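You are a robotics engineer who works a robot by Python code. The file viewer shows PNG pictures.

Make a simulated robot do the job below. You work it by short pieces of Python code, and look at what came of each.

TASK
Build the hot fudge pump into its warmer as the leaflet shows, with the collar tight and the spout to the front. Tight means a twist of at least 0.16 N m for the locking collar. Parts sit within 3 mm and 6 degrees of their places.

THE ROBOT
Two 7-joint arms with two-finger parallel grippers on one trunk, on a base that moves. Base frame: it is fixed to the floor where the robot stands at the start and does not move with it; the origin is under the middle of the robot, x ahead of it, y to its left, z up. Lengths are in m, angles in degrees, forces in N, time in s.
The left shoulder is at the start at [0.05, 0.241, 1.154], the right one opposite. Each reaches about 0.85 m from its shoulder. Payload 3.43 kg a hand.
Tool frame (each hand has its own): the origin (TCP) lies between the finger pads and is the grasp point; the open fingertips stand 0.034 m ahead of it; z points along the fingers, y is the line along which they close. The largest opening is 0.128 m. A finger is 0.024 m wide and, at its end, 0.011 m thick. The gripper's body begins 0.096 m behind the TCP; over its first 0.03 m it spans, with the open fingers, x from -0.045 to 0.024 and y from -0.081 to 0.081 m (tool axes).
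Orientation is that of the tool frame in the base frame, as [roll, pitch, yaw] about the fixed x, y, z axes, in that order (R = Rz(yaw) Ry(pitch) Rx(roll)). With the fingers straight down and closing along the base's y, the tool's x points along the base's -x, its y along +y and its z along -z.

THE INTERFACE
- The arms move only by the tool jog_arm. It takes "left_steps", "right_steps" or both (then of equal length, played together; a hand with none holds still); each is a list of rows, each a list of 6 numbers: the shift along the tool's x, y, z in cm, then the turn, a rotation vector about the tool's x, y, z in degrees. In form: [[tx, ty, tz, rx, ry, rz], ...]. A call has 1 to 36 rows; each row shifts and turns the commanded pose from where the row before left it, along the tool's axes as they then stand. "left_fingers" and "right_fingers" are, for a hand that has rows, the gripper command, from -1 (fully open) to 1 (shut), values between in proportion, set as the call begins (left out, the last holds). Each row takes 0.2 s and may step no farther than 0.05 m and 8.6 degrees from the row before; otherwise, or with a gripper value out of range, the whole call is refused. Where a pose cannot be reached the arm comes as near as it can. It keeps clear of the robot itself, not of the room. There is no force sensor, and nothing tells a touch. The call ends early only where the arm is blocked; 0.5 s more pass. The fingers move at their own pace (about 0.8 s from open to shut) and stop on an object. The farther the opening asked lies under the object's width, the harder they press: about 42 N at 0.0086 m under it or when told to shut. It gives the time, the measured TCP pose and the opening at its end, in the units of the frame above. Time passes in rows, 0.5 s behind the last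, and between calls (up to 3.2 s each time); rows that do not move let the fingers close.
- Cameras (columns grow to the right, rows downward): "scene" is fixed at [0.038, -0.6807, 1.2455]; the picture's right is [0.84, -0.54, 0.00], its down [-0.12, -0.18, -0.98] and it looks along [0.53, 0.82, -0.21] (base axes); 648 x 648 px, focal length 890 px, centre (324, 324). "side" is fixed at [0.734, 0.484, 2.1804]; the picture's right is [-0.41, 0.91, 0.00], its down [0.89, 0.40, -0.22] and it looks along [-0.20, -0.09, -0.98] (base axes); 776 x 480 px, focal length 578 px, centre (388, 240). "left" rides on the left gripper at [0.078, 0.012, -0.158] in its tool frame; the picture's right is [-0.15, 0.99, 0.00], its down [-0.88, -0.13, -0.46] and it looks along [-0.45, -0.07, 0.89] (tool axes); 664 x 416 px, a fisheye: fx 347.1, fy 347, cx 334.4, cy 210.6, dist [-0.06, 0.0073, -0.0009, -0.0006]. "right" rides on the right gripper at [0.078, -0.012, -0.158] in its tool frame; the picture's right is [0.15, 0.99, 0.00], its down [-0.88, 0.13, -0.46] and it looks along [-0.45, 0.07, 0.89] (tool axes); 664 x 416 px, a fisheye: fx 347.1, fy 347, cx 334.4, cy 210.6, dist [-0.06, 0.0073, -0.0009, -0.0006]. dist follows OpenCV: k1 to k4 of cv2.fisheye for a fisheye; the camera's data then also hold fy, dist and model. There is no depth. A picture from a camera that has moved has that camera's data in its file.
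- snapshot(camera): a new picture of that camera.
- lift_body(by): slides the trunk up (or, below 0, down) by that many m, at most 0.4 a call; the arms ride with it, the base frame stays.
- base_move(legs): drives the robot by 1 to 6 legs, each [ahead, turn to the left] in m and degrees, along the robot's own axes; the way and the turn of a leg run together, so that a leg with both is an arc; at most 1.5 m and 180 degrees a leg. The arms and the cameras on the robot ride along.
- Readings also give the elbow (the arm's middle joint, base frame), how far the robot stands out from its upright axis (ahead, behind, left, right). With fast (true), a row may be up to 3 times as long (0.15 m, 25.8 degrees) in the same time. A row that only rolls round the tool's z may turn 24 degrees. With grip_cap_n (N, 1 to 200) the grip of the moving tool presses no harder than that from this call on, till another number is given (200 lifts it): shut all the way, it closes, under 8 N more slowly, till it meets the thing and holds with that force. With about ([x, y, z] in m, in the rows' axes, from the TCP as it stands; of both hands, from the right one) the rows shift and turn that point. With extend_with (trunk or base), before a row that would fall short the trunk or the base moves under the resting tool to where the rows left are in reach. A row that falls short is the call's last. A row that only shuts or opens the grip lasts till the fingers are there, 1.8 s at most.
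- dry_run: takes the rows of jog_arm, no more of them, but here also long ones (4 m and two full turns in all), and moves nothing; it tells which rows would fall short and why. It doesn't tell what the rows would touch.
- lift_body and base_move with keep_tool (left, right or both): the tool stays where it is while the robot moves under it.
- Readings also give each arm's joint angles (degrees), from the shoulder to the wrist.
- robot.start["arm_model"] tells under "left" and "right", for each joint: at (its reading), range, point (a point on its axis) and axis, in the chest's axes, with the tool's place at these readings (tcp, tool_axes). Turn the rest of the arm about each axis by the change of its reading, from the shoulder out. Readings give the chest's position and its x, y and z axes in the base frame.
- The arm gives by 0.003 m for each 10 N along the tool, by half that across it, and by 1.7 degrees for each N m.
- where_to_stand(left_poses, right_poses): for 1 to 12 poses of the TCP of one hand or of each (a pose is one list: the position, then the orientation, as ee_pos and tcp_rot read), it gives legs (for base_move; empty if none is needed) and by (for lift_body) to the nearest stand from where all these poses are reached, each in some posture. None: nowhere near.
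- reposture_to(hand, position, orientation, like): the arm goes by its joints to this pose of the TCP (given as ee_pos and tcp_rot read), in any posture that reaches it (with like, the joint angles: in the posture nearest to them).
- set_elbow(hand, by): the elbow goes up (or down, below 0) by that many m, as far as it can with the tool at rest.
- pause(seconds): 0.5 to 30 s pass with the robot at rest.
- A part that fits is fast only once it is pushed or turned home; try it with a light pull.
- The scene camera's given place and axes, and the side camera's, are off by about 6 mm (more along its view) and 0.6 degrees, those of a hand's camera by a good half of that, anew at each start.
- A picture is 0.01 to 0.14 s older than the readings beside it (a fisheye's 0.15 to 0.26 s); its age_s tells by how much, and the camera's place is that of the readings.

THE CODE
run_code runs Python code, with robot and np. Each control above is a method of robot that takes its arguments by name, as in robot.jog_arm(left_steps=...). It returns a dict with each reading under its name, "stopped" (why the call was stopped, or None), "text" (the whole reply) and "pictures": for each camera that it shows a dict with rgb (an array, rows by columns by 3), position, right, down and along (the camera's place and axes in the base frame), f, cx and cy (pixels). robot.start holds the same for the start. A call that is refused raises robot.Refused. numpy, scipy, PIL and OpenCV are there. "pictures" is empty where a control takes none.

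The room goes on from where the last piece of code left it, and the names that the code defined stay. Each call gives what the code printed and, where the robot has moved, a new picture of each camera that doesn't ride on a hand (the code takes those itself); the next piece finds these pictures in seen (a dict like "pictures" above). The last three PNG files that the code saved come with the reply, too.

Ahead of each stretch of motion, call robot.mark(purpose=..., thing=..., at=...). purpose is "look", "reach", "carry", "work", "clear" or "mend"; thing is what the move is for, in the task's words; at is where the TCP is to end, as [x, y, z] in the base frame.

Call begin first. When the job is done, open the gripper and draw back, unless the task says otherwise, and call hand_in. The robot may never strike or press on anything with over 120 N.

Request:
begin()

```text
The code runs in /workdir/runs/start0.
clock: 0.0
left_ee_pos: [0.2403, 0.2853, 1.1266]
left_tcp_rot: [179.9, 0.0, 179.9]
left_opening: 0.128
left_joint angles: [8.4, 118.8, 31.9, 131.8, -41.6, 96.6, -128.9]
left_elbow: [0.0465, 0.5098, 1.3152]
right_ee_pos: [0.412, -0.3622, 1.1131]
right_tcp_rot: [-180.0, 0.0, 179.9]
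right_opening: 0.1279
right_joint angles: [-26.3, 123.4, 41.9, 98.6, 121.1, -95.4, 29.5]
right_elbow: [0.1456, -0.4916, 1.3067]
trunk travel left (down, up): [-0.325, 0.076]
robot x, y, heading: [-0.0002, -0.0032, -0.1]
stands out: [0.458, 0.28, 0.58, 0.565]
chest position: [-0.0009, -0.0005, 1.1529]
chest axes: [[1.0, 0.0, 0.0], [0.0, 1.0, 0.0], [0.0, 0.0, 1.0]]
at 0 s; pictures: scene, side
```

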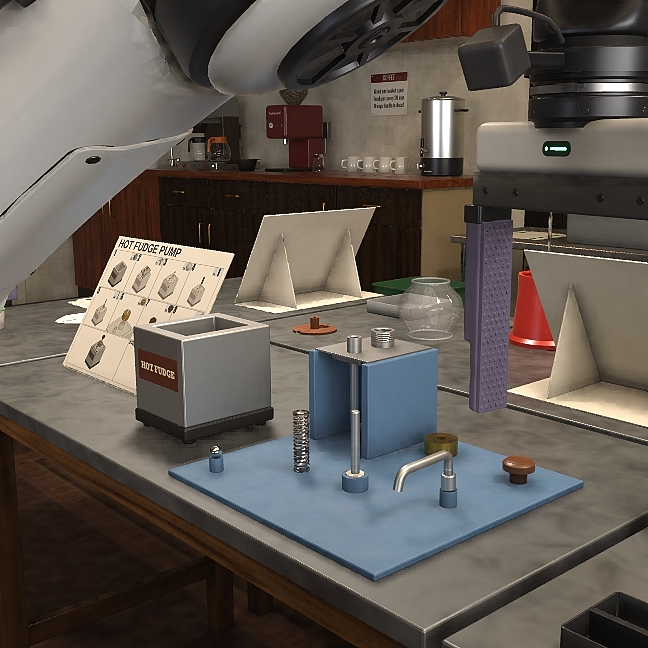

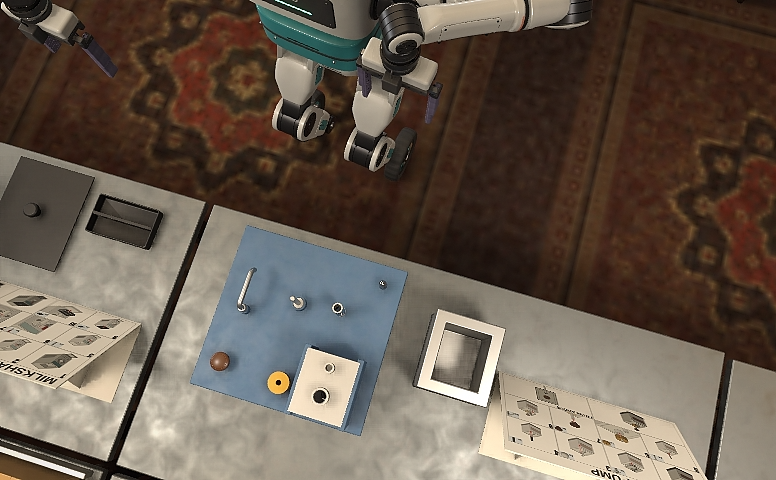

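```python
from PIL import Image
import cv2, json
print(robot.start.keys())
for k,v in robot.start.items():
    if k not in ('pictures','text'): print(k, v)
P={}
for c in ['scene','side','left','right']:
    r=robot.snapshot(camera=c)
    p=r['pictures'][c]; P[c]=p
    print(c,{k:v for k,v in p.items() if k!='rgb'})
    Image.fromarray(p['rgb']).save(f'{c}0.png')
def crop(p,box,s,name):
    im=Image.fromarray(p['rgb']).crop(box)
    im=im.resize((int(im.width*s),int(im.height*s)),Image.LANCZOS); im.save(name)
crop(P['scene'],(50,220,290,460),5,'c1.png')
```

```text
dict_keys(['stopped', 'text', 'clock', 'left_ee_pos', 'left_tcp_rot', 'left_opening', 'left_joint angles', 'left_elbow', 'right_ee_pos', 'right_tcp_rot', 'right_opening', 'right_joint angles', 'right_elbow', 'trunk travel left (down, up)', 'robot x, y, heading', 'stands out', 'chest position', 'chest axes', 'pictures', 'arm_model'])
stopped None
clock 0.0
left_ee_pos [0.2403, 0.2853, 1.1266]
left_tcp_rot [179.9, 0.0, 179.9]
left_opening 0.128
left_joint angles [8.4, 118.8, 31.9, 131.8, -41.6, 96.6, -128.9]
left_elbow [0.0465, 0.5098, 1.3152]
right_ee_pos [0.412, -0.3622, 1.1131]
right_tcp_rot [-180.0, 0.0, 179.9]
right_opening 0.1279
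right_joint angles [-26.3, 123.4, 41.9, 98.6, 121.1, -95.4, 29.5]
right_elbow [0.1456, -0.4916, 1.3067]
trunk travel left (down, up) [-0.325, 0.076]
robot x, y, heading [-0.0002, -0.0032, -0.1]
stands out [0.458, 0.28, 0.58, 0.565]
chest position [-0.0009, -0.0005, 1.1529]
chest axes [[1.0, 0.0, 0.0], [0.0, 1.0, 0.0], [0.0, 0.0, 1.0]]
arm_model {'left': {'at': [8.38, 118.75, 31.86, 131.84, -41.62, 96.65, -128.92], 'range': [[-66.0, 170.0], [-23.0, 147.0], [-147.0, 147.0], [2.0, 144.0], [-164.0, 164.0], [-115.0, 115.0], [-172.0, 172.0]], 'point': [[0.05, 0.1767, 0.0], [0.05, 0.2411, 0.0], [0.0435, 0.3227, 0.0443], [0.0437, 0.5078, 0.1592], [0.1128, 0.4432, 0.1851], [0.2398, 0.2853, 0.2088], [0.2398, 0.2853, 0.1538]], 'axis': [[0.0, -1.0, 0.0], [0.9893, 0.0, 0.1457], [0.0701, -0.8767, -0.4759], [0.6307, 0.4086, -0.6597], [-0.6225, 0.774, -0.1158], [0.7792, 0.6267, 0.0], [0.0, 0.0001, 1.0]], 'slides': [False, False, False, False, False, False, False], 'tcp': [0.2398, 0.2853, -0.0272], 'tool_axes': [[-1.0, 0.0019, 0.0], [0.0019, 1.0, -0.0001], [0.0, -0.0001, -1.0]]}, 'right': {'at': [-26.26, 123.43, 41.87, 98.61, 121.07, -95.38, 29.46], 'range': [[-66.0, 170.0], [-23.0, 147.0], [-147.0, 147.0], [2.0, 144.0], [-164.0, 164.0], [-115.0, 115.0], [-172.0, 172.0]], 'point': [[0.05, -0.1768, 0.0], [0.05, -0.2412, 0.0], [0.0727, -0.3188, 0.0459], [0.1439, -0.4925, 0.1565], [0.2347, -0.461, 0.1759], [0.4116, -0.3614, 0.1951], [0.4117, -0.3614, 0.1401]], 'axis': [[0.0, -1.0, 0.0], [-0.8968, 0.0, 0.4425], [0.2438, -0.8346, 0.494], [-0.3236, 0.4102, 0.8527], [0.8674, 0.4886, 0.0942], [0.4907, -0.8713, 0.0002], [0.0005, 0.0, -1.0]], 'slides': [False, False, False, False, False, False, False], 'tcp': [0.4118, -0.3613, -0.0409], 'tool_axes': [[-1.0, 0.0013, -0.0005], [0.0013, 1.0, 0.0], [0.0005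, 0.0, -1.0]]}}
scene {'position': array([ 0.038 , -0.6807,  1.2455]), 'right': array([ 0.8401, -0.5425,  0.    ]), 'down': array([-0.1153, -0.1786, -0.9771]), 'along': array([ 0.5301,  0.8209, -0.2126]), 'f': 890.2, 'cx': 324.0, 'cy': 324.0, 'age_s': 0.043}
side {'position': array([0.734 , 0.484 , 2.1804]), 'right': array([-0.4128,  0.9108,  0.    ]), 'down': array([ 0.8882,  0.4025, -0.2215]), 'along': array([-0.2017, -0.0914, -0.9752]), 'f': 578.5, 'cx': 388.0, 'cy': 240.0, 'age_s': 0.021}
left {'position': array([0.1617, 0.2975, 1.2849]), 'right': array([ 1.484e-01,  9.889e-01, -5.000e-04]), 'down': array([ 0.8806, -0.132 ,  0.4552]), 'along': array([ 0.4501, -0.068 , -0.8904]), 'f': 347.1, 'cx': 334.4, 'cy': 210.6, 'fy': 347.0, 'dist': array([-0.06  ,  0.0073, -0.0009, -0.0006]), 'model': 'fisheye', 'age_s': 0.2}
right {'position': array([ 0.3339, -0.3731,  1.2708]), 'right': array([-1.446e-01,  9.895e-01, -1.000e-04]), 'down': array([0.8805, 0.1287, 0.4564]), 'along': array([ 0.4516,  0.0659, -0.8898]), 'f': 347.1, 'cx': 334.4, 'cy': 210.6, 'fy': 347.0, 'dist': array([-0.06  ,  0.0073, -0.0009, -0.0006]), 'model': 'fisheye', 'age_s': 0.175}
at 0 s; pictures: left0.png, right0.png, c1.png
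```

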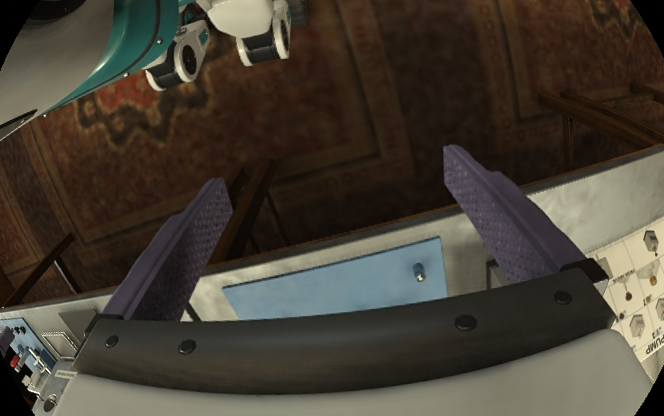

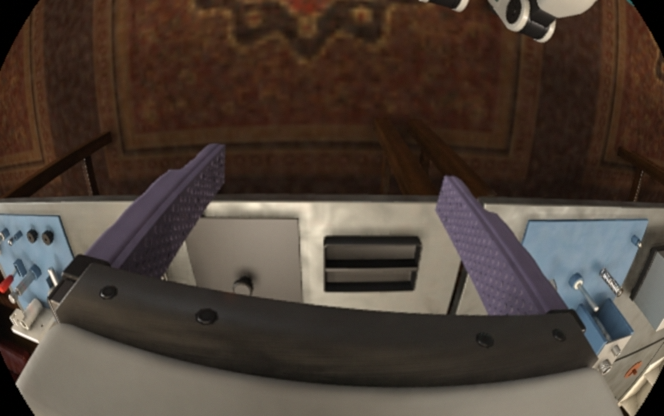

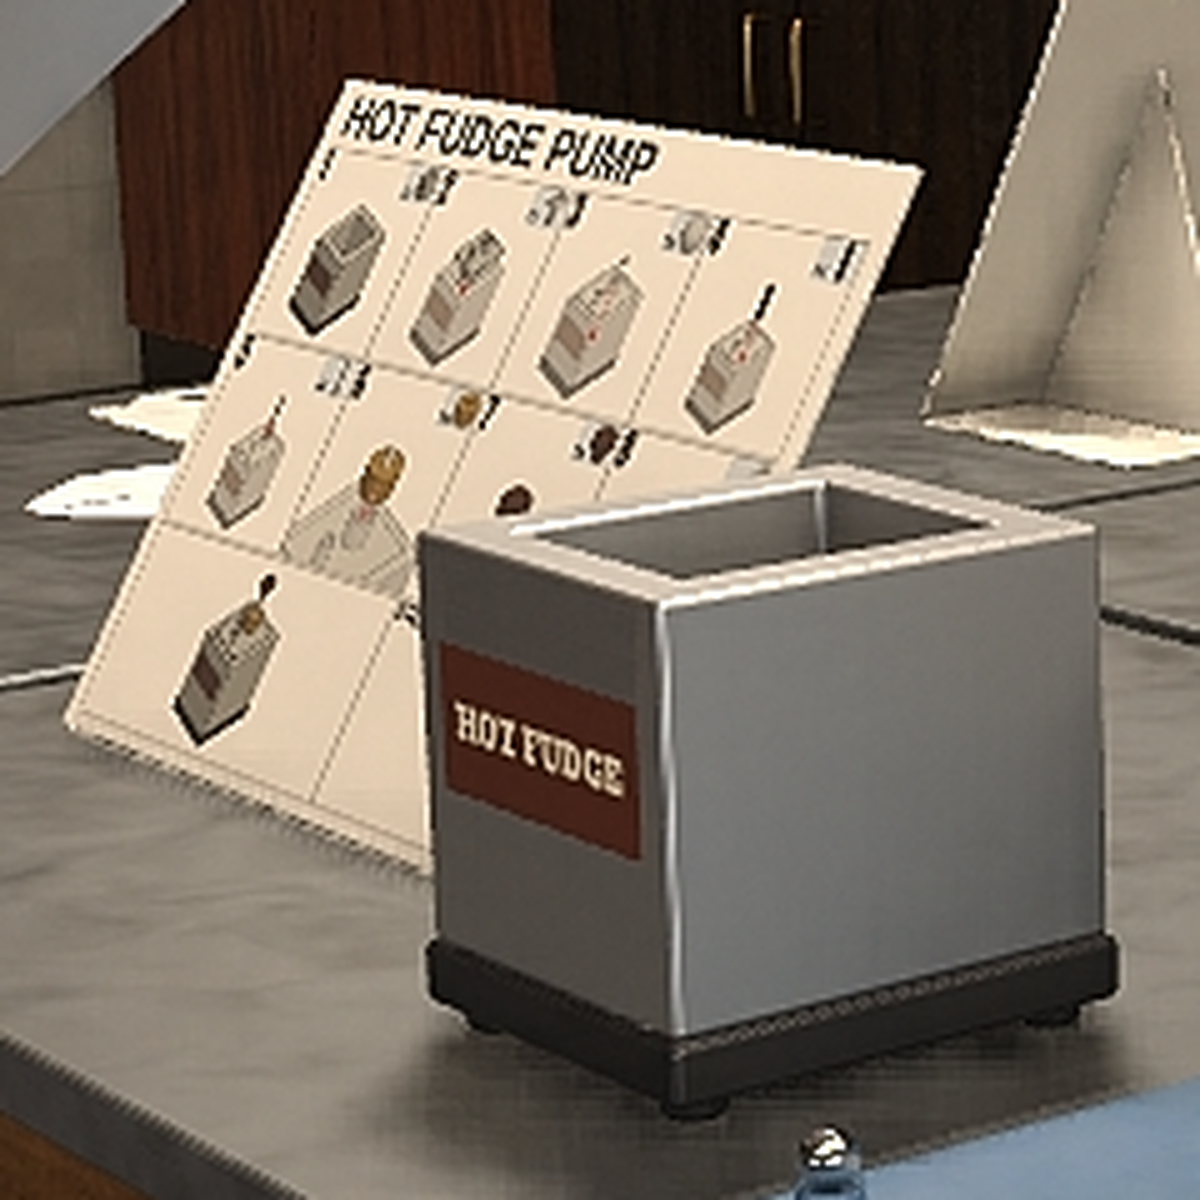

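```python
crop(P['scene'],(190,300,560,530),4,'c1.png')
crop(P['side'],(180,215,530,445),4,'c2.png')
im=Image.fromarray(P['side']['rgb']).crop((470,360,720,480)).rotate(180).resize((1500,720),Image.LANCZOS); im.save('c3.png')
```

```text
at 0 s; pictures: c1.png, c2.png, c3.png
```

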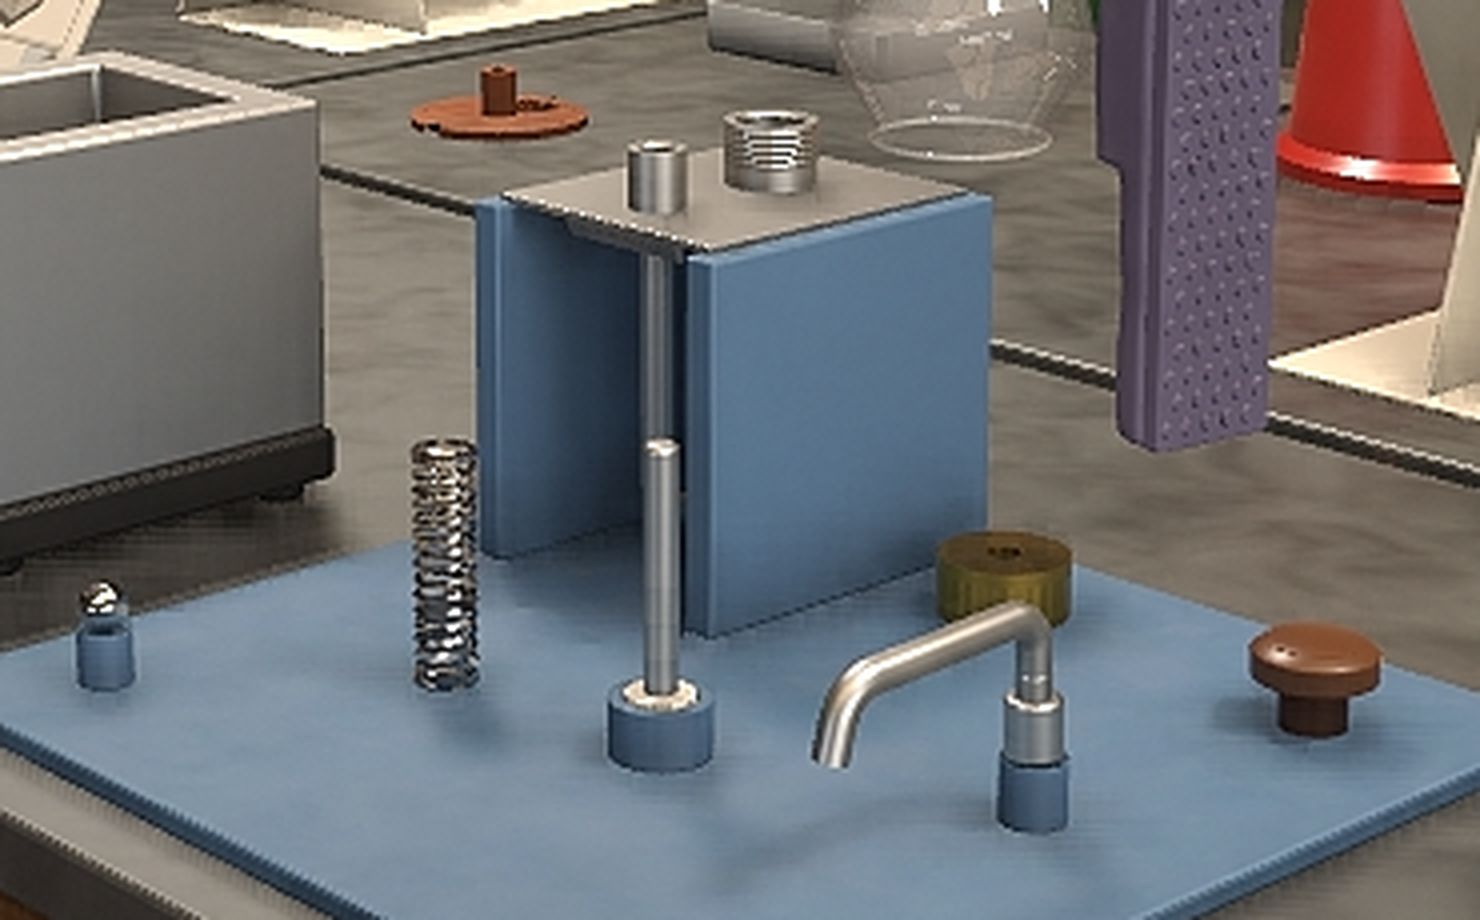

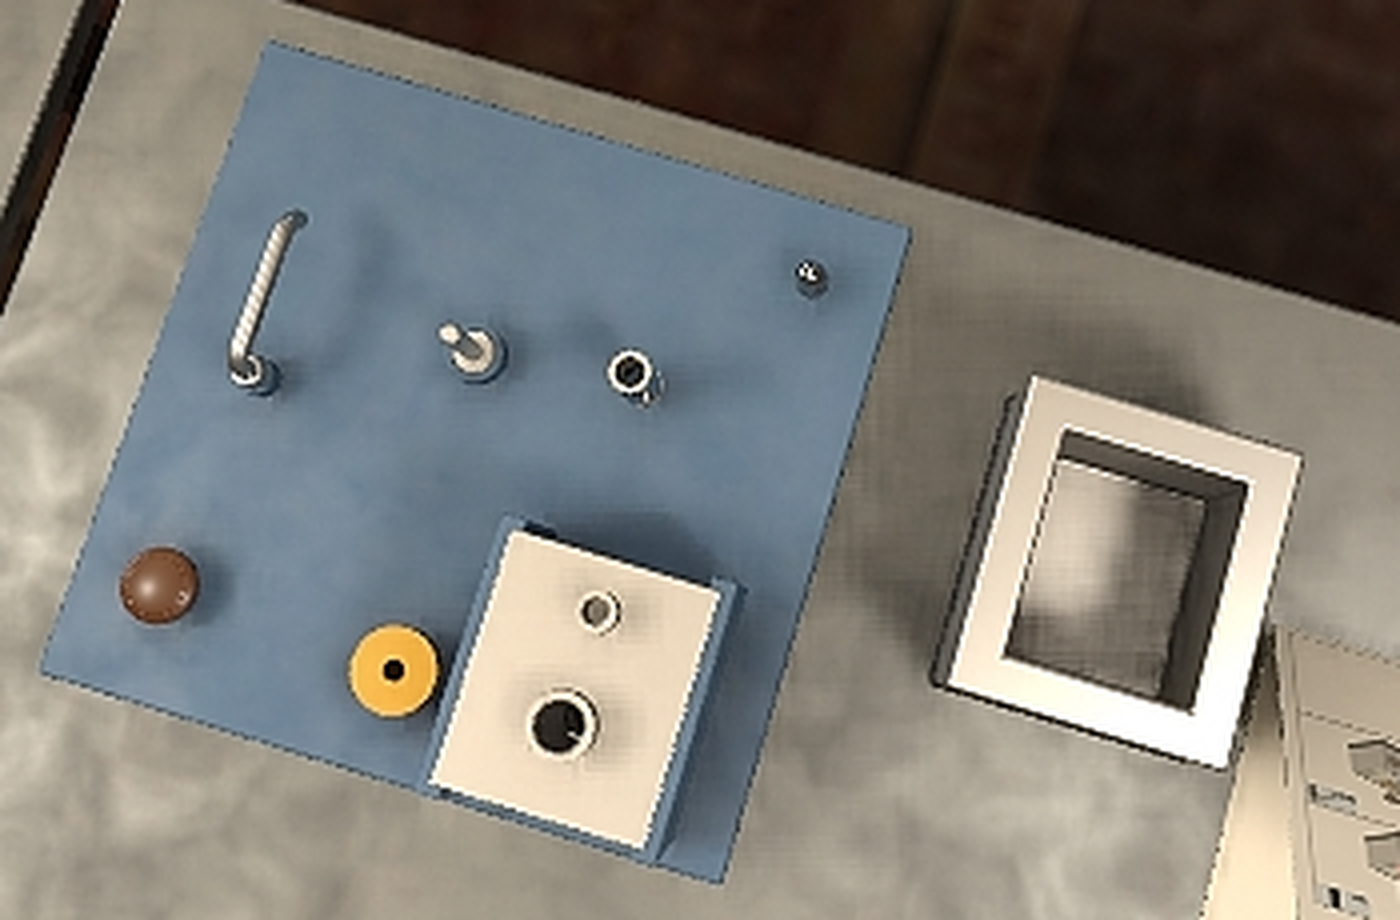

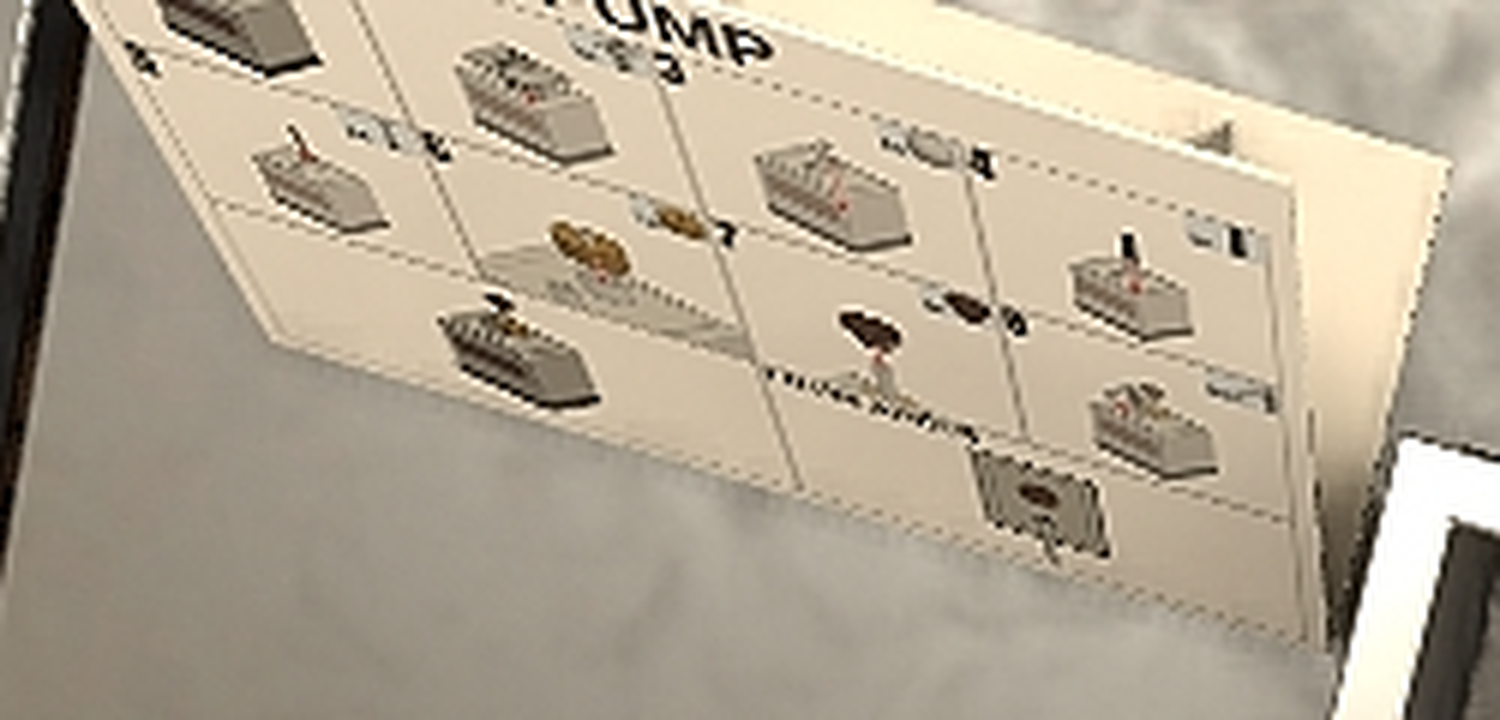

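```python
from scipy.spatial.transform import Rotation as Rot
np.set_printoptions(precision=4,suppress=True,linewidth=160)
def ray(p,u,v):
    if p.get('model')=='fisheye':
        K=np.array([[p['f'],0,p['cx']],[0,p['fy'],p['cy']],[0,0,1]])
        x,y=cv2.fisheye.undistortPoints(np.array([[[u,v]]],float),K,np.array(p['dist'],float))[0,0]
    else:
        x=(u-p['cx'])/p['f'];y=(v-p['cy'])/p['f']
    d=np.array(p['along'])+x*np.array(p['right'])+y*np.array(p['down'])
    return np.array(p['position'],float),d/np.linalg.norm(d)
def proj(p,X):
    X=np.atleast_2d(X)-np.array(p['position'])
    c=np.stack([X@np.array(p['right']),X@np.array(p['down']),X@np.array(p['along'])],1)
    if p.get('model')=='fisheye':
        r=np.hypot(c[:,0],c[:,1]);th=np.arctan2(r,c[:,2]);k=p['dist']
        td=th*(1+k[0]*th**2+k[1]*th**4+k[2]*th**6+k[3]*th**8)
        s=td/np.maximum(r,1e-12)
        return np.stack([p['cx']+p['f']*s*c[:,0],p['cy']+p['fy']*s*c[:,1]],1)
    return np.stack([p['cx']+p['f']*c[:,0]/c[:,2],p['cy']+p['f']*c[:,1]/c[:,2]],1)
def tri(obs):
    A=np.zeros((3,3));b=np.zeros(3)
    rs=[ray(p,u,v) for p,u,v in obs]
    for o,d in rs:
        M=np.eye(3)-np.outer(d,d);A+=M;b+=M@o
    X=np.linalg.solve(A,b)
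    return X,[round(float(np.linalg.norm(np.cross(X-o,d)))*1000,1) for o,d in rs]
def atz(p,u,v,z):
    o,d=ray(p,u,v);return o+d*(z-o[2])/d[2]
S=P['scene'];T=P['side']
def s1(x,y): return (S,190+x/4-.5,300+y/4-.5)
def t1(x,y): return (T,180+x/4-.5,215+y/4-.5)
pts={
'ball':[s1(101,599),t1(809,273)],
'spring top':[s1(443,447),t1(630,371)],
'plunger top':[s1(661,445),t1(449,333)],
'piston top':[s1(660,693),t1(474,352)],
'knob top':[s1(1316,640),t1(159,585)],
'collar top':[s1(1004,551),t1(393,670)],
'neck top':[s1(771,119),t1(560,724)],
'outlet top':[s1(657,147),t1(597,610)],
'lid FR':[s1(712,250),t1(512,530)],
'lid FL':[s1(503,194),t1(722,595)],
'lid BR':[s1(972,193),t1(428,781)],
'warm FR':[(S,50+662/5-.5,220+601/5-.5),t1(1034,376)],
'warm FL':[(S,50+420/5-.5,220+533/5-.5),t1(1303,457)],
'warm BR':[(S,50+1097/5-.5,220+527/5-.5),t1(947,683)],
'warm BL':[(S,50+838/5-.5,220+464/5-.5),t1(1226,768)],
'mat FR':[(S,375.5,574),t1(270,41)],
'mat FL':[(S,168,470),t1(910,229)],
'mat BR':[(S,583,481),t1(41,668)],
'spout tip':[s1(830,762),t1(298,218)],
'spout hub top':[s1(1034,700),t1(248,373)],
}
for k,o in pts.items(): print(k,*tri(o))
```

```text
ball [0.5497 0.3866 0.8114] [2.9, 2.9]
spring top [0.65   0.3217 0.867 ] [3.1, 3.1]
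plunger top [0.6737 0.2237 0.8903] [3.5, 3.5]
piston top [0.6742 0.2246 0.8044] [3.1, 3.1]
knob top [0.8703 0.1217 0.8157] [3.6, 3.6]
collar top [0.8572 0.2651 0.8068] [4.5, 4.5]
neck top [0.8325 0.3783 0.9505] [4.4, 4.4]
outlet top [0.7736 0.3703 0.9484] [3.9, 3.9]
lid FR [0.7553 0.3089 0.9253] [4.2, 4.2]
lid FL [0.7402 0.4247 0.9235] [3.5, 3.5]
lid BR [0.8889 0.3262 0.925 ] [4.6, 4.6]
warm FR [0.5676 0.5285 0.9376] [2.6, 2.6]
warm FL [0.5476 0.6764 0.9335] [2.3, 2.3]
warm BR [0.7319 0.5513 0.9369] [4.0, 4.0]
warm BL [0.7115 0.7001 0.9343] [3.7, 3.7]
mat FR [0.5546 0.0179 0.7853] [0.3, 0.3]
mat FL [0.4957 0.4289 0.7783] [2.0, 2.0]
mat BR [0.944  0.0734 0.7855] [3.7, 3.7]
spout tip [0.6476 0.0994 0.8305] [2.7, 2.7]
spout hub top [0.7404 0.1142 0.825 ] [3.7, 3.7]
at 0 s; pictures: none, as the robot has not moved
```

```python
for uv in [(213,206),(400,256),(724,352)]: print('edge',atz(T,*uv,0.775))
for uv in [(424,631),(0,402)]: print('edgeS',atz(S,*uv,0.775))
print(tri([(S,424,631),(T,213,206)]))
for uv,z in [((390,180),0.1),((365,170),0.15),((318,138),0.15),((310,62),0.9),((310,62),1.0),((380,100),0.5),((300,100),0.5)]: print('robot',uv,atz(T,*uv,z))
# leaflet corners
print(tri([(S,50+922/5,220+168/5),(T,720-1295/6,480-183/6)]))
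print(tri([(S,50+65/5,220+720/5),(T,720-272/6,480-340/6)]))
print(atz(T,720-1325/6,480-655/6,0.775))
def pose(x,y,z,yaw=188): return [x,y,z,180,0,((yaw+180)%360)-180]
allp=[pose(0.8325,0.378,0.96),pose(0.8325,0.378,1.12),pose(0.657,0.617,1.14),pose(0.657,0.617,0.97),pose(0.55,0.387,0.83),pose(0.65,0.32,0.87),pose(0.674,0.224,0.89),pose(0.857,0.265,0.82),pose(0.87,0.122,0.83),pose(0.74,0.114,0.85)]
print(robot.where_to_stand(right_poses=allp))
print(robot.where_to_stand(left_poses=allp))
crop(T,(230,0,470,200),4,'c1.png')
```

```text
edge [ 0.5455 -0.0865  0.775 ]
edge [0.4681 0.3961 0.775 ]
edge [0.362  1.1957 0.775 ]
edgeS [ 0.5386 -0.0828  0.775 ]
edgeS [0.376  0.9013 0.775 ]
(array([ 0.5425, -0.0842,  0.7748]), [3.9, 3.9])
robot (390, 180) [0.0889 0.2    0.1   ]
robot (365, 170) [0.1072 0.1065 0.15  ]
robot (318, 138) [ 0.0652 -0.1072  0.15  ]
robot (310, 62) [0.1421 0.0068 0.9   ]
robot (310, 62) [0.1883 0.0441 1.    ]
robot (380, 100) [-0.0153  0.1168  0.5   ]
robot (300, 100) [ 0.0888 -0.1129  0.5   ]
(array([0.771 , 0.7449, 1.0281]), [3.9, 3.9])
(array([0.5632, 1.1458, 0.7629]), [1.7, 1.7])
[0.6241 0.7234 0.775 ]
{'stopped': None, 'text': 'legs: [[0.0, 59.0], [0.4373, 0.0], [0.0, -29.0]]\nby: 0.0', 'legs': [[0.0, 59.0], [0.4373, 0.0], [0.0, -29.0]], 'by': 0.0, 'pictures': {}}
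{'stopped': None, 'text': 'legs: [[0.225, 0.0], [0.0, -30.0]]\nby: 0.0', 'legs': [[0.225, 0.0], [0.0, -30.0]], 'by': 0.0, 'pictures': {}}
at 0 s; pictures: scene, side, c1.png
```

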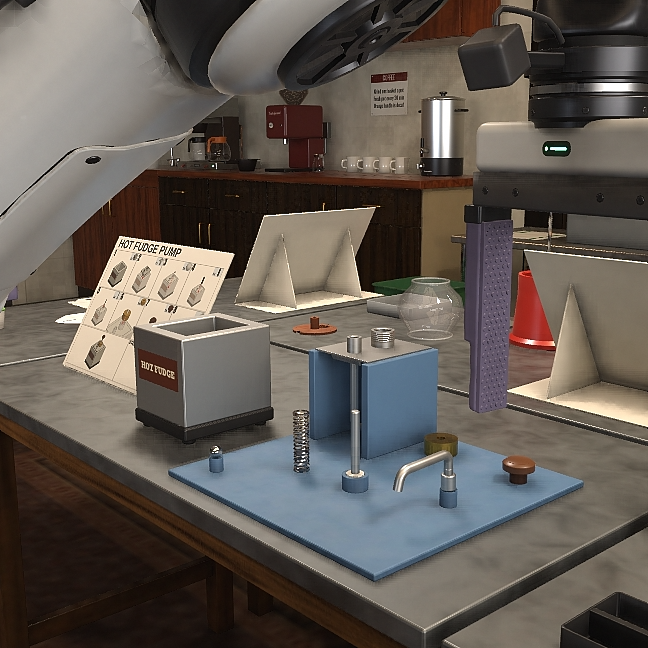

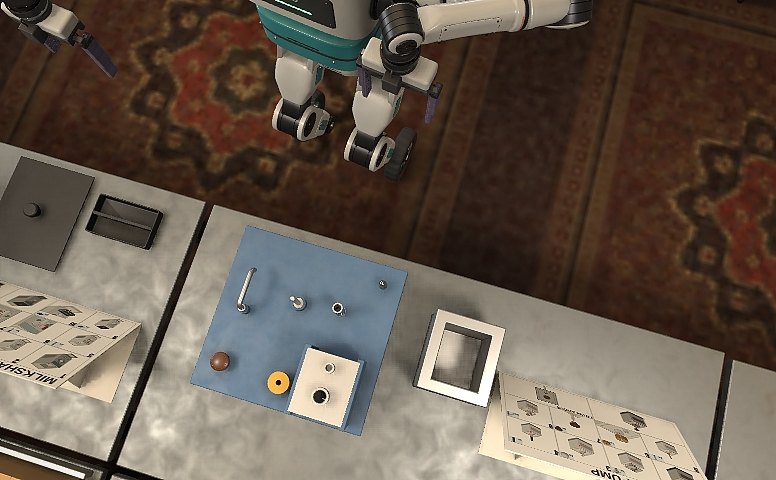

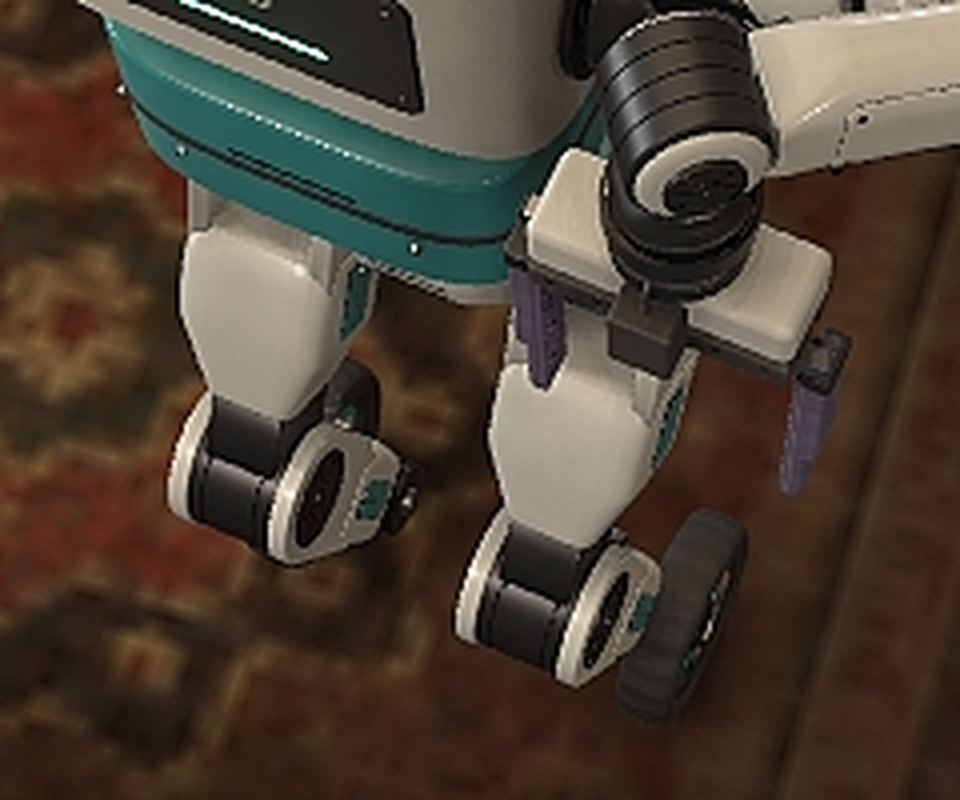

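```python
from scipy.optimize import least_squares
AM=robot.start['arm_model']
def fk(hand,q,full=False):
    m=AM[hand];Rm=np.eye(3);t=np.zeros(3);ps=[]
    for a0,p,ax,qi in zip(m['at'],m['point'],m['axis'],q):
        p=np.array(p);ax=np.array(ax)/np.linalg.norm(ax)
        ps.append(Rm@p+t)
        Ri=Rot.from_rotvec(ax*np.radians(qi-a0)).as_matrix()
        t=t+Rm@(p-Ri@p);Rm=Rm@Ri
    P_=Rm@np.array(m['tcp'])+t;R_=Rm@np.array(m['tool_axes']).T
    return (P_,R_,ps) if full else (P_,R_)
def Rz(a): return Rot.from_euler('z',a,degrees=True).as_matrix()
def rpy(r): return Rot.from_euler('xyz',r,degrees=True).as_matrix()
def down(yaw): return rpy([180,0,yaw])
def ik(hand,p,R,q0,base,zc=1.154):
    Rb=Rz(base[2]);pc=Rb.T@(np.array(p)-np.array([base[0],base[1],zc]));Rc=Rb.T@R
    rg=np.array(AM[hand]['range']);q0=np.clip(q0,rg[:,0]+1,rg[:,1]-1)
    def f(q):
        a,b=fk(hand,q)
        return np.r_[(a-pc)*1000,Rot.from_matrix(b@Rc.T).as_rotvec()*300,(q-q0)*0.01]
    s=least_squares(f,q0,bounds=(rg[:,0],rg[:,1]))
    return s.x,np.linalg.norm(s.fun[:6])
tg={'lid':(0.8325,0.378,0.965),'lidup':(0.80,0.378,1.125),'wup':(0.657,0.617,1.13),'w':(0.657,0.617,0.975),'ball':(0.55,0.387,0.835),'spring':(0.65,0.32,0.875),'pl':(0.674,0.224,0.89),'collar':(0.857,0.265,0.82),'knob':(0.87,0.122,0.83),'spout':(0.74,0.114,0.85)}
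for base in [(0.235,0.40,25),(0.245,0.42,8),(0.24,0.41,18)]:
    print(base)
    q=np.array(AM['right']['at'])
    for k,p in tg.items():
        q,e=ik('right',p,down(188),q,base)
        ps=fk('right',q,True)[2]
        print(' ',k,q.round(0),round(e,1),'elbow',(Rz(base[2])@ps[3]+[base[0],base[1],1.154]).round(2))
for uv in [(331,135),(304.5,49.7),(300,60),(322,92),(310,20)]:
    o,d=ray(T,*uv);print(uv,o+d*(0-o[1])/d[1])
```

```text
(0.235, 0.4, 25)
  lid [-56. 145.  44.  82. 122. -71.  48.] 0.0 elbow [0.66 0.15 1.29]
  lidup [-41. 147.  49.  78. 130. -90.  48.] 0.0 elbow [0.62 0.14 1.35]
  wup [-63. 147.  90. 100. 114. -85.  87.] 124.7 elbow [0.67 0.17 1.28]
  w [-66. 147.  73. 108. 107. -68.  88.] 119.0 elbow [0.67 0.17 1.26]
  ball [-66. 147.  46. 137.  81. -54. 116.] 8.4 elbow [0.68 0.17 1.25]
  spring [-56. 126.  41. 130.  93. -62.  84.] 0.0 elbow [0.64 0.05 1.25]
  pl [-48.  99.  39. 130.  89. -79.  64.] 0.0 elbow [ 0.56 -0.05  1.18]
  collar [-66. 137.  29.  81. 120. -52.  35.] 0.0 elbow [0.67 0.11 1.23]
  knob [-60. 121.  24.  77. 118. -57.  17.] 0.0 elbow [0.63 0.03 1.22]
  spout [-23. 125. -18. 112. 114. -41.  29.] 0.0 elbow [0.57 0.01 1.31]
(0.245, 0.42, 8)
  lid [-66. 147.  64.  88. 110. -71.  48.] 71.7 elbow [0.6  0.07 1.26]
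  lidup [-66. 147.  89.  83. 108. -97.  52.] 63.8 elbow [0.59 0.07 1.26]
  wup [-62. 147.  90. 109. 116. -73.  78.] 202.3 elbow [0.59 0.07 1.28]
  w [-66. 147.  76. 116. 106. -59.  80.] 200.6 elbow [0.6  0.07 1.26]
  ball [-66. 147.  52. 134.  87. -53.  95.] 57.1 elbow [0.6  0.07 1.25]
  spring [-66. 145.  53. 118.  99. -61.  74.] 0.0 elbow [0.59 0.06 1.25]
  pl [-60. 128.  48. 118.  99. -66.  58.] 0.0 elbow [ 0.54 -0.02  1.24]
  collar [-66. 147.  37.  85. 118. -49.  34.] 65.9 elbow [0.6  0.07 1.25]
  knob [-66. 147.  22.  69. 137. -51.   8.] 26.0 elbow [0.6  0.06 1.24]
  spout [-48. 143.   8. 100. 130. -40.  19.] 0.0 elbow [0.55 0.04 1.31]
(0.24, 0.41, 18)
  lid [-66. 147.  60.  80. 113. -77.  49.] 12.5 elbow [0.65 0.13 1.25]
  lidup [ -66.  147.   90.   75.  106. -107.   54.] 7.5 elbow [0.64 0.13 1.26]
  wup [-63. 147.  90. 104. 115. -80.  83.] 156.3 elbow [0.64 0.13 1.28]
  w [-66. 147.  74. 112. 107. -64.  85.] 152.2 elbow [0.65 0.13 1.26]
  ball [-66. 147.  48. 136.  84. -54. 107.] 27.0 elbow [0.65 0.12 1.25]
  spring [-61. 134.  46. 125.  95. -61.  80.] 0.0 elbow [0.62 0.06 1.25]
  pl [-52. 113.  41. 126.  93. -71.  62.] 0.0 elbow [ 0.56 -0.04  1.22]
  collar [-66. 147.  27.  79. 127. -49.  31.] 13.5 elbow [0.65 0.12 1.25]
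  knob [-66. 133.  25.  71. 127. -55.  12.] 0.0 elbow [0.63 0.05 1.23]
  spout [-35. 128.  -2. 108. 116. -43.  28.] 0.0 elbow [0.56 0.   1.3 ]
(331, 135) [0.1204 0.     0.4001]
(304.5, 49.7) [0.1423 0.     0.9511]
(300, 60) [0.1681 0.     0.9454]
(322, 92) [ 0.1144 -0.      0.69  ]
(310, 20) [ 0.0964 -0.      1.0063]
at 0 s; pictures: none, as the robot has not moved
```

```python
# fast: for a wrist position, sample elbow swivel and solve approx analytic limits via numeric 4-joint IK
def wrist_ik(hand,pw,q0):
    rg=np.array(AM[hand]['range'])
    mid=rg.mean(1)
    def f(q4):
        ps=fk(hand,np.r_[q4,0,0,0],True)[2]
        return np.r_[(ps[5]-pw)*1000,(q4-q0[:4])*0.02]
    s=least_squares(f,np.clip(q0[:4],rg[:4,0]+1,rg[:4,1]-1),bounds=(rg[:4,0],rg[:4,1]))
    return s.x,np.linalg.norm(s.fun[:3])
def ikm(hand,p,R,q0,base,zc=1.154):
    Rb=Rz(base[2]);pc=Rb.T@(np.array(p)-np.array([base[0],base[1],zc]));Rc=Rb.T@R
    rg=np.array(AM[hand]['range']);q0=np.clip(q0,rg[:,0]+1,rg[:,1]-1)
    def f(q):
        a,b=fk(hand,q)
        mg=np.minimum(q-rg[:,0],rg[:,1]-q)
        return np.r_[(a-pc)*1000,Rot.from_matrix(b@Rc.T).as_rotvec()*300,(q-q0)*0.003,np.maximum(0,25-mg)*0.03]
    s=least_squares(f,q0,bounds=(rg[:,0],rg[:,1]),max_nfev=60)
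    q=s.x
    return q,np.linalg.norm(s.fun[:6]),np.minimum(q-rg[:,0],rg[:,1]-q).min()
R8=Rz(8)
def tb(u,v,h): 
    p=R8@[u,v,0];return (round(p[0],3),round(p[1],3),h+8)
for hand,b,zc in [('right',tb(0.28,0.40,30),1.18),('right',tb(0.28,0.36,38),1.18),('left',tb(0.29,0.04,-15),1.18),('left',tb(0.29,0.0,-10),1.18),('left',tb(0.29,0.06,-24),1.18)]:
    print(hand,b)
    q=np.array(AM[hand]['at'])
    for k,p in tg.items():
        q,e,m=ikm(hand,p,down(188),q,b,zc)
        ps=fk(hand,q,True)[2]
        print(' ',k,q.round(0),round(e,1),round(m),'elbow',(Rz(b[2])@ps[3]+[b[0],b[1],zc]).round(2))
```

```text
right (np.float64(0.222), np.float64(0.435), 38)
  lid [-41. 120.  27.  97. 111. -71.  51.] 0.0 25 elbow [0.67 0.14 1.29]
  lidup [-22. 124.  31.  95. 121. -92.  51.] 0.0 23 elbow [0.63 0.13 1.34]
  wup [ -65.  147.   90.   94.  112. -100.   93.] 15.8 0 elbow [0.7  0.31 1.29]
  w [-66. 147.  66. 103. 107. -74.  94.] 15.0 0 elbow [0.7  0.31 1.28]
  ball [-60. 136.  22. 144.  65. -46. 126.] 14.4 0 elbow [0.7  0.24 1.28]
  spring [-19. 122. -14. 139.  86. -44.  82.] 0.0 5 elbow [0.63 0.11 1.33]
  pl [ 16. 123. -52. 134.  94. -46.  53.] 0.0 10 elbow [0.55 0.05 1.33]
  collar [ 32.  78. -45.  89.  80. -78.  37.] 0.0 37 elbow [0.64 0.07 1.12]
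  knob [ 28.  93. -54.  78.  99. -65.  14.] 0.0 50 elbow [0.61 0.04 1.19]
  spout [ 30. 117. -73. 111. 103. -46.  23.] 0.0 30 elbow [0.54 0.02 1.29]
right (np.float64(0.227), np.float64(0.395), 46)
  lid [-35. 108.  28. 102. 103. -79.  59.] 0.0 31 elbow [0.7  0.12 1.26]
  lidup [ -9. 122.  18. 100. 123. -91.  56.] 0.0 24 elbow [0.65 0.12 1.35]
  wup [-58. 147.  79.  91. 117. -97.  95.] 0.0 0 elbow [0.7  0.32 1.32]
  w [-64. 147.  61. 101. 110. -73.  98.] 0.0 0 elbow [0.72 0.33 1.29]
  ball [-60. 139.  20. 144.  64. -44. 137.] 21.6 0 elbow [0.73 0.28 1.28]
  spring [-13. 123. -23. 143.  82. -43.  91.] 0.0 1 elbow [0.66 0.12 1.33]
  pl [ 33. 125. -68. 140.  89. -49.  60.] 0.0 4 elbow [0.57 0.02 1.32]
  collar [ 39.  90. -62.  96.  88. -67.  44.] 0.0 48 elbow [0.67 0.06 1.17]
  knob [ 40. 104. -75.  87. 105. -57.  18.] 0.0 43 elbow [0.63 0.03 1.23]
  spout [ 42. 124. -87. 117.  98. -45.  29.] 0.0 23 elbow [0.56 0.   1.3 ]
left (np.float64(0.282), np.float64(0.08), -7)
  lid [ -53.  135.   36.   85.  -61.   68. -143.] 0.0 12 elbow [0.58 0.5  1.3 ]
  lidup [ -42.  130.   51.   84.  -62.   94. -140.] 0.0 17 elbow [0.54 0.52 1.33]
  wup [  23.  115.  -14.   89.  -67.  101. -172.] 0.0 0 elbow [0.36 0.6  1.3 ]
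  w [  54.  104.  -57.   99.  -82.   87. -167.] 0.0 5 elbow [0.36 0.62 1.22]
  ball [  41.   94.  -73.  143. -115.   69. -111.] 0.0 1 elbow [0.4  0.62 1.19]
  spring [  57.   70.  -68.  129. -105.   90. -108.] 0.0 15 elbow [0.5  0.58 1.12]
  pl [  75.   51.  -84.  122. -101.   91.  -94.] 0.0 22 elbow [0.59 0.51 1.13]
  collar [  73.   37.  -85.   73. -102.   81. -129.] 0.0 34 elbow [0.63 0.45 1.11]
  knob [  76.   15.  -85.   57. -102.   83. -123.] 0.0 32 elbow [0.66 0.34 1.11]
  spout [  74.   27.  -86.   96. -105.   88.  -96.] 0.0 27 elbow [0.65 0.4  1.1 ]
left (np.float64(0.287), np.float64(0.04), -2)
  lid [ -57.  138.   39.   79.  -59.   70. -150.] 0.0 9 elbow [0.56 0.47 1.3 ]
  lidup [ -45.  134.   51.   78.  -61.   94. -148.] 0.0 13 elbow [0.52 0.49 1.33]
  wup [ -13.   99.   38.   82.  -85.  115. -172.] 10.7 0 elbow [0.38 0.58 1.23]
  w [ -66.   87.   73.   91.  -92.   97. -172.] 4.8 0 elbow [0.36 0.59 1.17]
  ball [ -41.   77.   19.  138. -114.   82. -127.] 0.0 6 elbow [0.33 0.58 1.12]
  spring [ -49.  127.   25.  126.  -86.   52. -112.] 0.0 17 elbow [0.51 0.52 1.29]
  pl [ -59.  142.   41.  120.  -81.   54. -101.] 0.0 5 elbow [0.58 0.45 1.3 ]
  collar [ -66.  147.   33.   89.  -63.   44. -135.] 62.9 0 elbow [0.6  0.43 1.27]
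  knob [ -66.  147.   44.   98.  -72.   45. -118.] 132.6 0 elbow [0.6  0.43 1.28]
  spout [ -66.  147.   48.  112.  -80.   50. -101.] 76.5 0 elbow [0.6  0.43 1.28]
left (np.float64(0.279), np.float64(0.1), -16)
  lid [ -42.  123.   26.   94.  -66.   69. -137.] 0.0 24 elbow [0.59 0.53 1.3 ]
  lidup [ -23.  124.   31.   93.  -59.   92. -137.] 0.0 23 elbow [0.55 0.54 1.34]
  wup [  47.  123.  -38.   96.  -66.  101. -171.] 0.0 1 elbow [0.36 0.6  1.3 ]
  w [  80.  117.  -79.  106.  -85.   91. -167.] 0.0 5 elbow [0.36 0.63 1.21]
  ball [  96.  107. -129.  144. -116.   73. -115.] 19.8 0 elbow [0.41 0.63 1.16]
  spring [ 103.   81. -120.  136. -101.   76. -100.] 0.0 8 elbow [0.54 0.59 1.18]
  pl [ 101.   58. -114.  129.  -95.   75.  -86.] 0.0 15 elbow [0.64 0.51 1.21]
  collar [  89.   48. -112.   83.  -88.   68. -121.] 0.0 35 elbow [0.67 0.47 1.17]
  knob [  87.   26. -108.   68.  -85.   71. -114.] 0.0 39 elbow [0.7  0.35 1.16]
  spout [  92.   34. -110.  103.  -93.   71.  -87.] 0.0 37 elbow [0.69 0.4  1.18]
at 0 s; pictures: none, as the robot has not moved
```

```python
for hand,b,zc in [('right',tb(0.28,0.40,30),1.21),('right',tb(0.28,0.42,22),1.21),('right',tb(0.29,0.42,15),1.21),('right',tb(0.30,0.42,5),1.21)]:
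    print(hand,b)
    q=np.array([70,40,-85,90,80,-85,40.])
    for k,p in tg.items():
        q,e,m=ikm(hand,p,down(188),np.array([70,40,-85,90,80,-85,40.]),b,zc)
        ps=fk(hand,q,True)[2]
        print(' ',k,q.round(0),round(e,1),round(m),'elbow',(Rz(b[2])@ps[3]+[b[0],b[1],zc]).round(2))
```

```text
right (np.float64(0.222), np.float64(0.435), 38)
  lid [ 84.  72. -84.  97.  88. -90.  55.] 0.0 25 elbow [0.68 0.12 1.2 ]
  lidup [ 139.   67. -124.   98.  109.  -99.   57.] 0.0 16 elbow [0.66 0.12 1.31]
  wup [ 121.   29. -104.   93.  117.  -91.   90.] 0.0 24 elbow [0.68 0.32 1.35]
  w [ 90.  33. -90. 100.  90. -90.  97.] 0.0 25 elbow [0.72 0.32 1.21]
  ball [ 61.  69. -99. 144.  54. -78. 110.] 0.2 0 elbow [0.67 0.12 1.14]
  spring [ 66.  92. -90. 136.  72. -73.  78.] 0.0 8 elbow [0.61 0.04 1.21]
  pl [ 54. 111. -82. 133.  81. -63.  55.] 0.0 11 elbow [ 0.54 -0.    1.27]
  collar [ 63.  79. -86.  86.  86. -67.  38.] 0.0 48 elbow [0.65 0.08 1.18]
  knob [ 63.  90. -92.  76.  98. -63.  14.] 0.0 52 elbow [0.61 0.04 1.2 ]
  spout [  68.  112. -100.  109.   88.  -58.   26.] 0.0 35 elbow [ 0.52 -0.01  1.24]
right (np.float64(0.219), np.float64(0.455), 30)
  lid [ 86.  60. -86.  89.  88. -90.  51.] 0.0 25 elbow [0.66 0.13 1.2 ]
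  lidup [ 131.   56. -119.   91.  111.  -96.   52.] 0.0 19 elbow [0.63 0.13 1.32]
  wup [ 119.   22. -102.   88.  117.  -91.   85.] 0.0 24 elbow [0.66 0.32 1.35]
  w [ 90.  25. -90.  95.  90. -90.  92.] 0.0 25 elbow [0.69 0.32 1.21]
  ball [ 54.  64. -88. 140.  56. -83. 100.] 0.0 4 elbow [0.63 0.1  1.12]
  spring [ 66.  82. -87. 131.  74. -77.  73.] 0.0 13 elbow [0.58 0.04 1.19]
  pl [ 69.  99. -89. 127.  80. -72.  51.] 0.0 17 elbow [ 0.51 -0.01  1.22]
  collar [ 64.  67. -83.  78.  84. -72.  33.] 0.0 43 elbow [0.63 0.09 1.15]
  knob [ 63.  78. -84.  68.  93. -69.  11.] 0.0 46 elbow [0.6  0.05 1.17]
  spout [ 67. 101. -94. 103.  88. -63.  25.] 0.0 41 elbow [ 0.51 -0.01  1.22]
right (np.float64(0.229), np.float64(0.456), 23)
  lid [ 87.  49. -87.  84.  88. -90.  50.] 0.0 25 elbow [0.66 0.13 1.2 ]
  lidup [ 124.   47. -113.   86.  112.  -95.   51.] 0.0 20 elbow [0.63 0.13 1.33]
  wup [116.  13. -97.  81. 115. -93.  83.] 0.0 22 elbow [0.64 0.32 1.34]
  w [ 90.  15. -90.  89.  90. -90.  89.] 0.0 25 elbow [0.67 0.32 1.21]
  ball [ 55.  55. -87. 136.  57. -87.  97.] 0.0 8 elbow [0.61 0.09 1.1 ]
  spring [ 66.  71. -85. 128.  73. -81.  72.] 0.0 16 elbow [0.58 0.03 1.16]
  pl [ 69.  88. -86. 125.  79. -76.  53.] 0.0 19 elbow [ 0.52 -0.02  1.2 ]
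  collar [ 67.  57. -83.  74.  81. -75.  33.] 0.0 40 elbow [0.62 0.09 1.14]
  knob [ 65.  68. -81.  64.  88. -73.  11.] 0.0 42 elbow [0.59 0.05 1.16]
  spout [ 66.  91. -89. 102.  85. -67.  27.] 0.0 42 elbow [ 0.5  -0.03  1.2 ]
right (np.float64(0.239), np.float64(0.458), 13)
  lid [ 88.  33. -88.  74.  88. -90.  46.] 0.0 25 elbow [0.64 0.15 1.2 ]
  lidup [ 115.   33. -102.   77.  110.  -96.   48.] 0.0 19 elbow [0.62 0.14 1.32]
  wup [117.  -1. -98.  71. 118. -92.  76.] 0.0 22 elbow [0.61 0.32 1.35]
  w [ 90.   1. -90.  79.  90. -90.  83.] 0.0 24 elbow [0.64 0.32 1.21]
  ball [ 57.  43. -88. 130.  59. -90.  92.] 0.0 14 elbow [0.58 0.09 1.08]
  spring [ 68.  57. -84. 121.  73. -85.  70.] 0.0 23 elbow [0.57 0.03 1.14]
  pl [ 69.  72. -83. 119.  78. -82.  52.] 0.0 25 elbow [ 0.51 -0.02  1.17]
  collar [ 70.  40. -83.  64.  79. -77.  29.] 0.0 38 elbow [0.61 0.11 1.13]
  knob [ 69.  51. -81.  55.  84. -76.   9.] 0.0 39 elbow [0.59 0.06 1.14]
  spout [ 67.  76. -85.  97.  82. -73.  27.] 0.0 42 elbow [ 0.49 -0.03  1.17]
at 0 s; pictures: none, as the robot has not moved
```

```python
def sim(legs,s=(0,-0.002,0)):
    x,y,h=s
    for d,t in legs:
        n=50
        for i in range(n):
            h+=t/n/2;x+=d/n*np.cos(np.radians(h));y+=d/n*np.sin(np.radians(h));h+=t/n/2
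    return np.array([x,y,h])
s=least_squares(lambda v:(sim([[0.12,v[0]],[v[1],0],[0.12,23-v[0]]])-[0.226,0.45,23])[:2],[70,0.3])
legs=[[0.12,float(s.x[0])],[float(s.x[1]),0.0],[0.12,float(23-s.x[0])]]
print(legs,sim(legs))
def show(r):
    print({k:v for k,v in r.items() if k not in('pictures','text','chest axes')})
robot.mark(purpose='reach',thing='pump body (drive up to the table)',at=[0.746,0.278,1.168])
r=robot.lift_body(by=0.055);show(r)
r=robot.base_move(legs=legs);show(r);LAST=r
print(r['pictures'].keys())
```

```text
[[0.12, 77.4440788907122], [0.3009204289766413, 0.0], [0.12, -54.444078890712206]] [ 0.226  0.45  23.   ]
{'stopped': None, 'clock': 1.3, 'left_ee_pos': [0.2401, 0.2846, 1.1818], 'left_tcp_rot': [179.9, 0.0, 179.9], 'left_opening': 0.128, 'left_joint angles': [8.4, 118.9, 31.9, 131.6, -41.5, 96.7, -129.0], 'left_elbow': [0.0457, 0.5072, 1.3665], 'right_ee_pos': [0.4108, -0.3609, 1.168], 'right_tcp_rot': [-180.0, 0.0, 179.9], 'right_opening': 0.1279, 'right_joint angles': [-26.2, 123.4, 41.9, 98.5, 121.1, -95.5, 29.4], 'right_elbow': [0.1463, -0.4932, 1.3621], 'trunk travel left (down, up)': [-0.38, 0.021], 'robot x, y, heading': [-0.0002, -0.0032, -0.1], 'stands out': [0.458, 0.28, 0.58, 0.565], 'chest position': [0.0008, 0.0009, 1.2075]}
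{'stopped': None, 'clock': 9.4, 'left_ee_pos': [0.3422, 0.808, 1.1822], 'left_tcp_rot': [179.9, -0.1, -158.1], 'left_opening': 0.128, 'left_joint angles': [8.4, 119.0, 32.0, 131.6, -41.4, 96.8, -129.0], 'left_elbow': [0.0766, 0.9403, 1.367], 'right_ee_pos': [0.7433, 0.2728, 1.1671], 'right_tcp_rot': [180.0, -0.1, -158.0], 'right_opening': 0.1279, 'right_joint angles': [-26.2, 123.5, 41.9, 98.4, 121.2, -95.6, 29.4], 'right_elbow': [0.5457, 0.0521, 1.3611], 'trunk travel left (down, up)': [-0.379, 0.022], 'robot x, y, heading': [0.2223, 0.4547, 21.9], 'stands out': [0.458, 0.28, 0.58, 0.565], 'chest position': [0.2258, 0.4538, 1.207]}
dict_keys([])
at 9 s; pictures: scene, side
```

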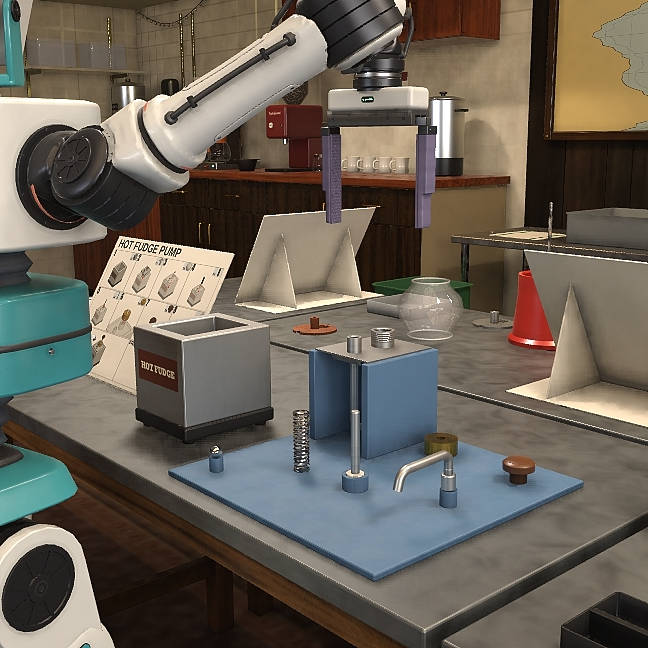

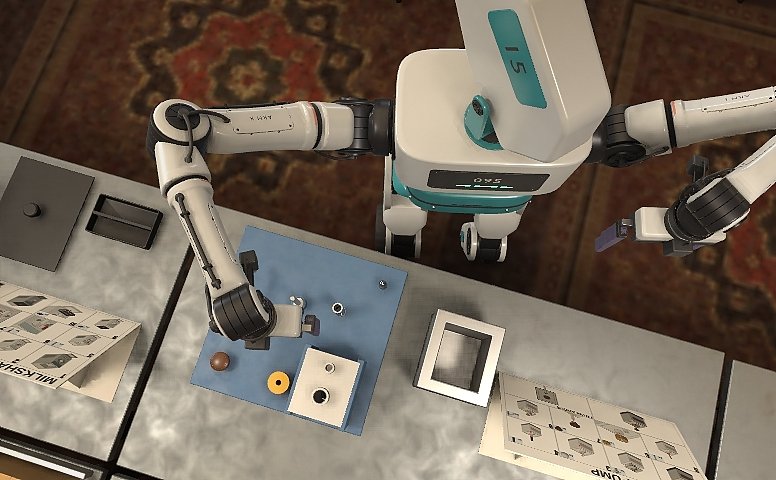

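```python
import pickle
V={}   # all pictures kept
V['S0']=S;V['T0']=T;V['L0']=P['left'];V['R0']=P['right']
def snap(name,cam,s=2,save=True):
    r=robot.snapshot(camera=cam);p=dict(r['pictures'][cam])
    for k in ('left_ee_pos','left_tcp_rot','right_ee_pos','right_tcp_rot','left_opening','right_opening','right_joint angles'):
        p[k]=r.get(k,LAST.get(k))
    V[name]=p
    if save:
        im=Image.fromarray(p['rgb']);im.resize((int(im.width*s),int(im.height*s)),Image.LANCZOS).save(name+'.png')
    return p
r=robot.snapshot(camera='right');show(r)
snap('R1','right');snap('L1','left');snap('S1','scene',save=False);snap('T1','side',save=False)
```

```text
{'stopped': None, 'taken': ''}
at 9 s; pictures: R1.png, L1.png
```

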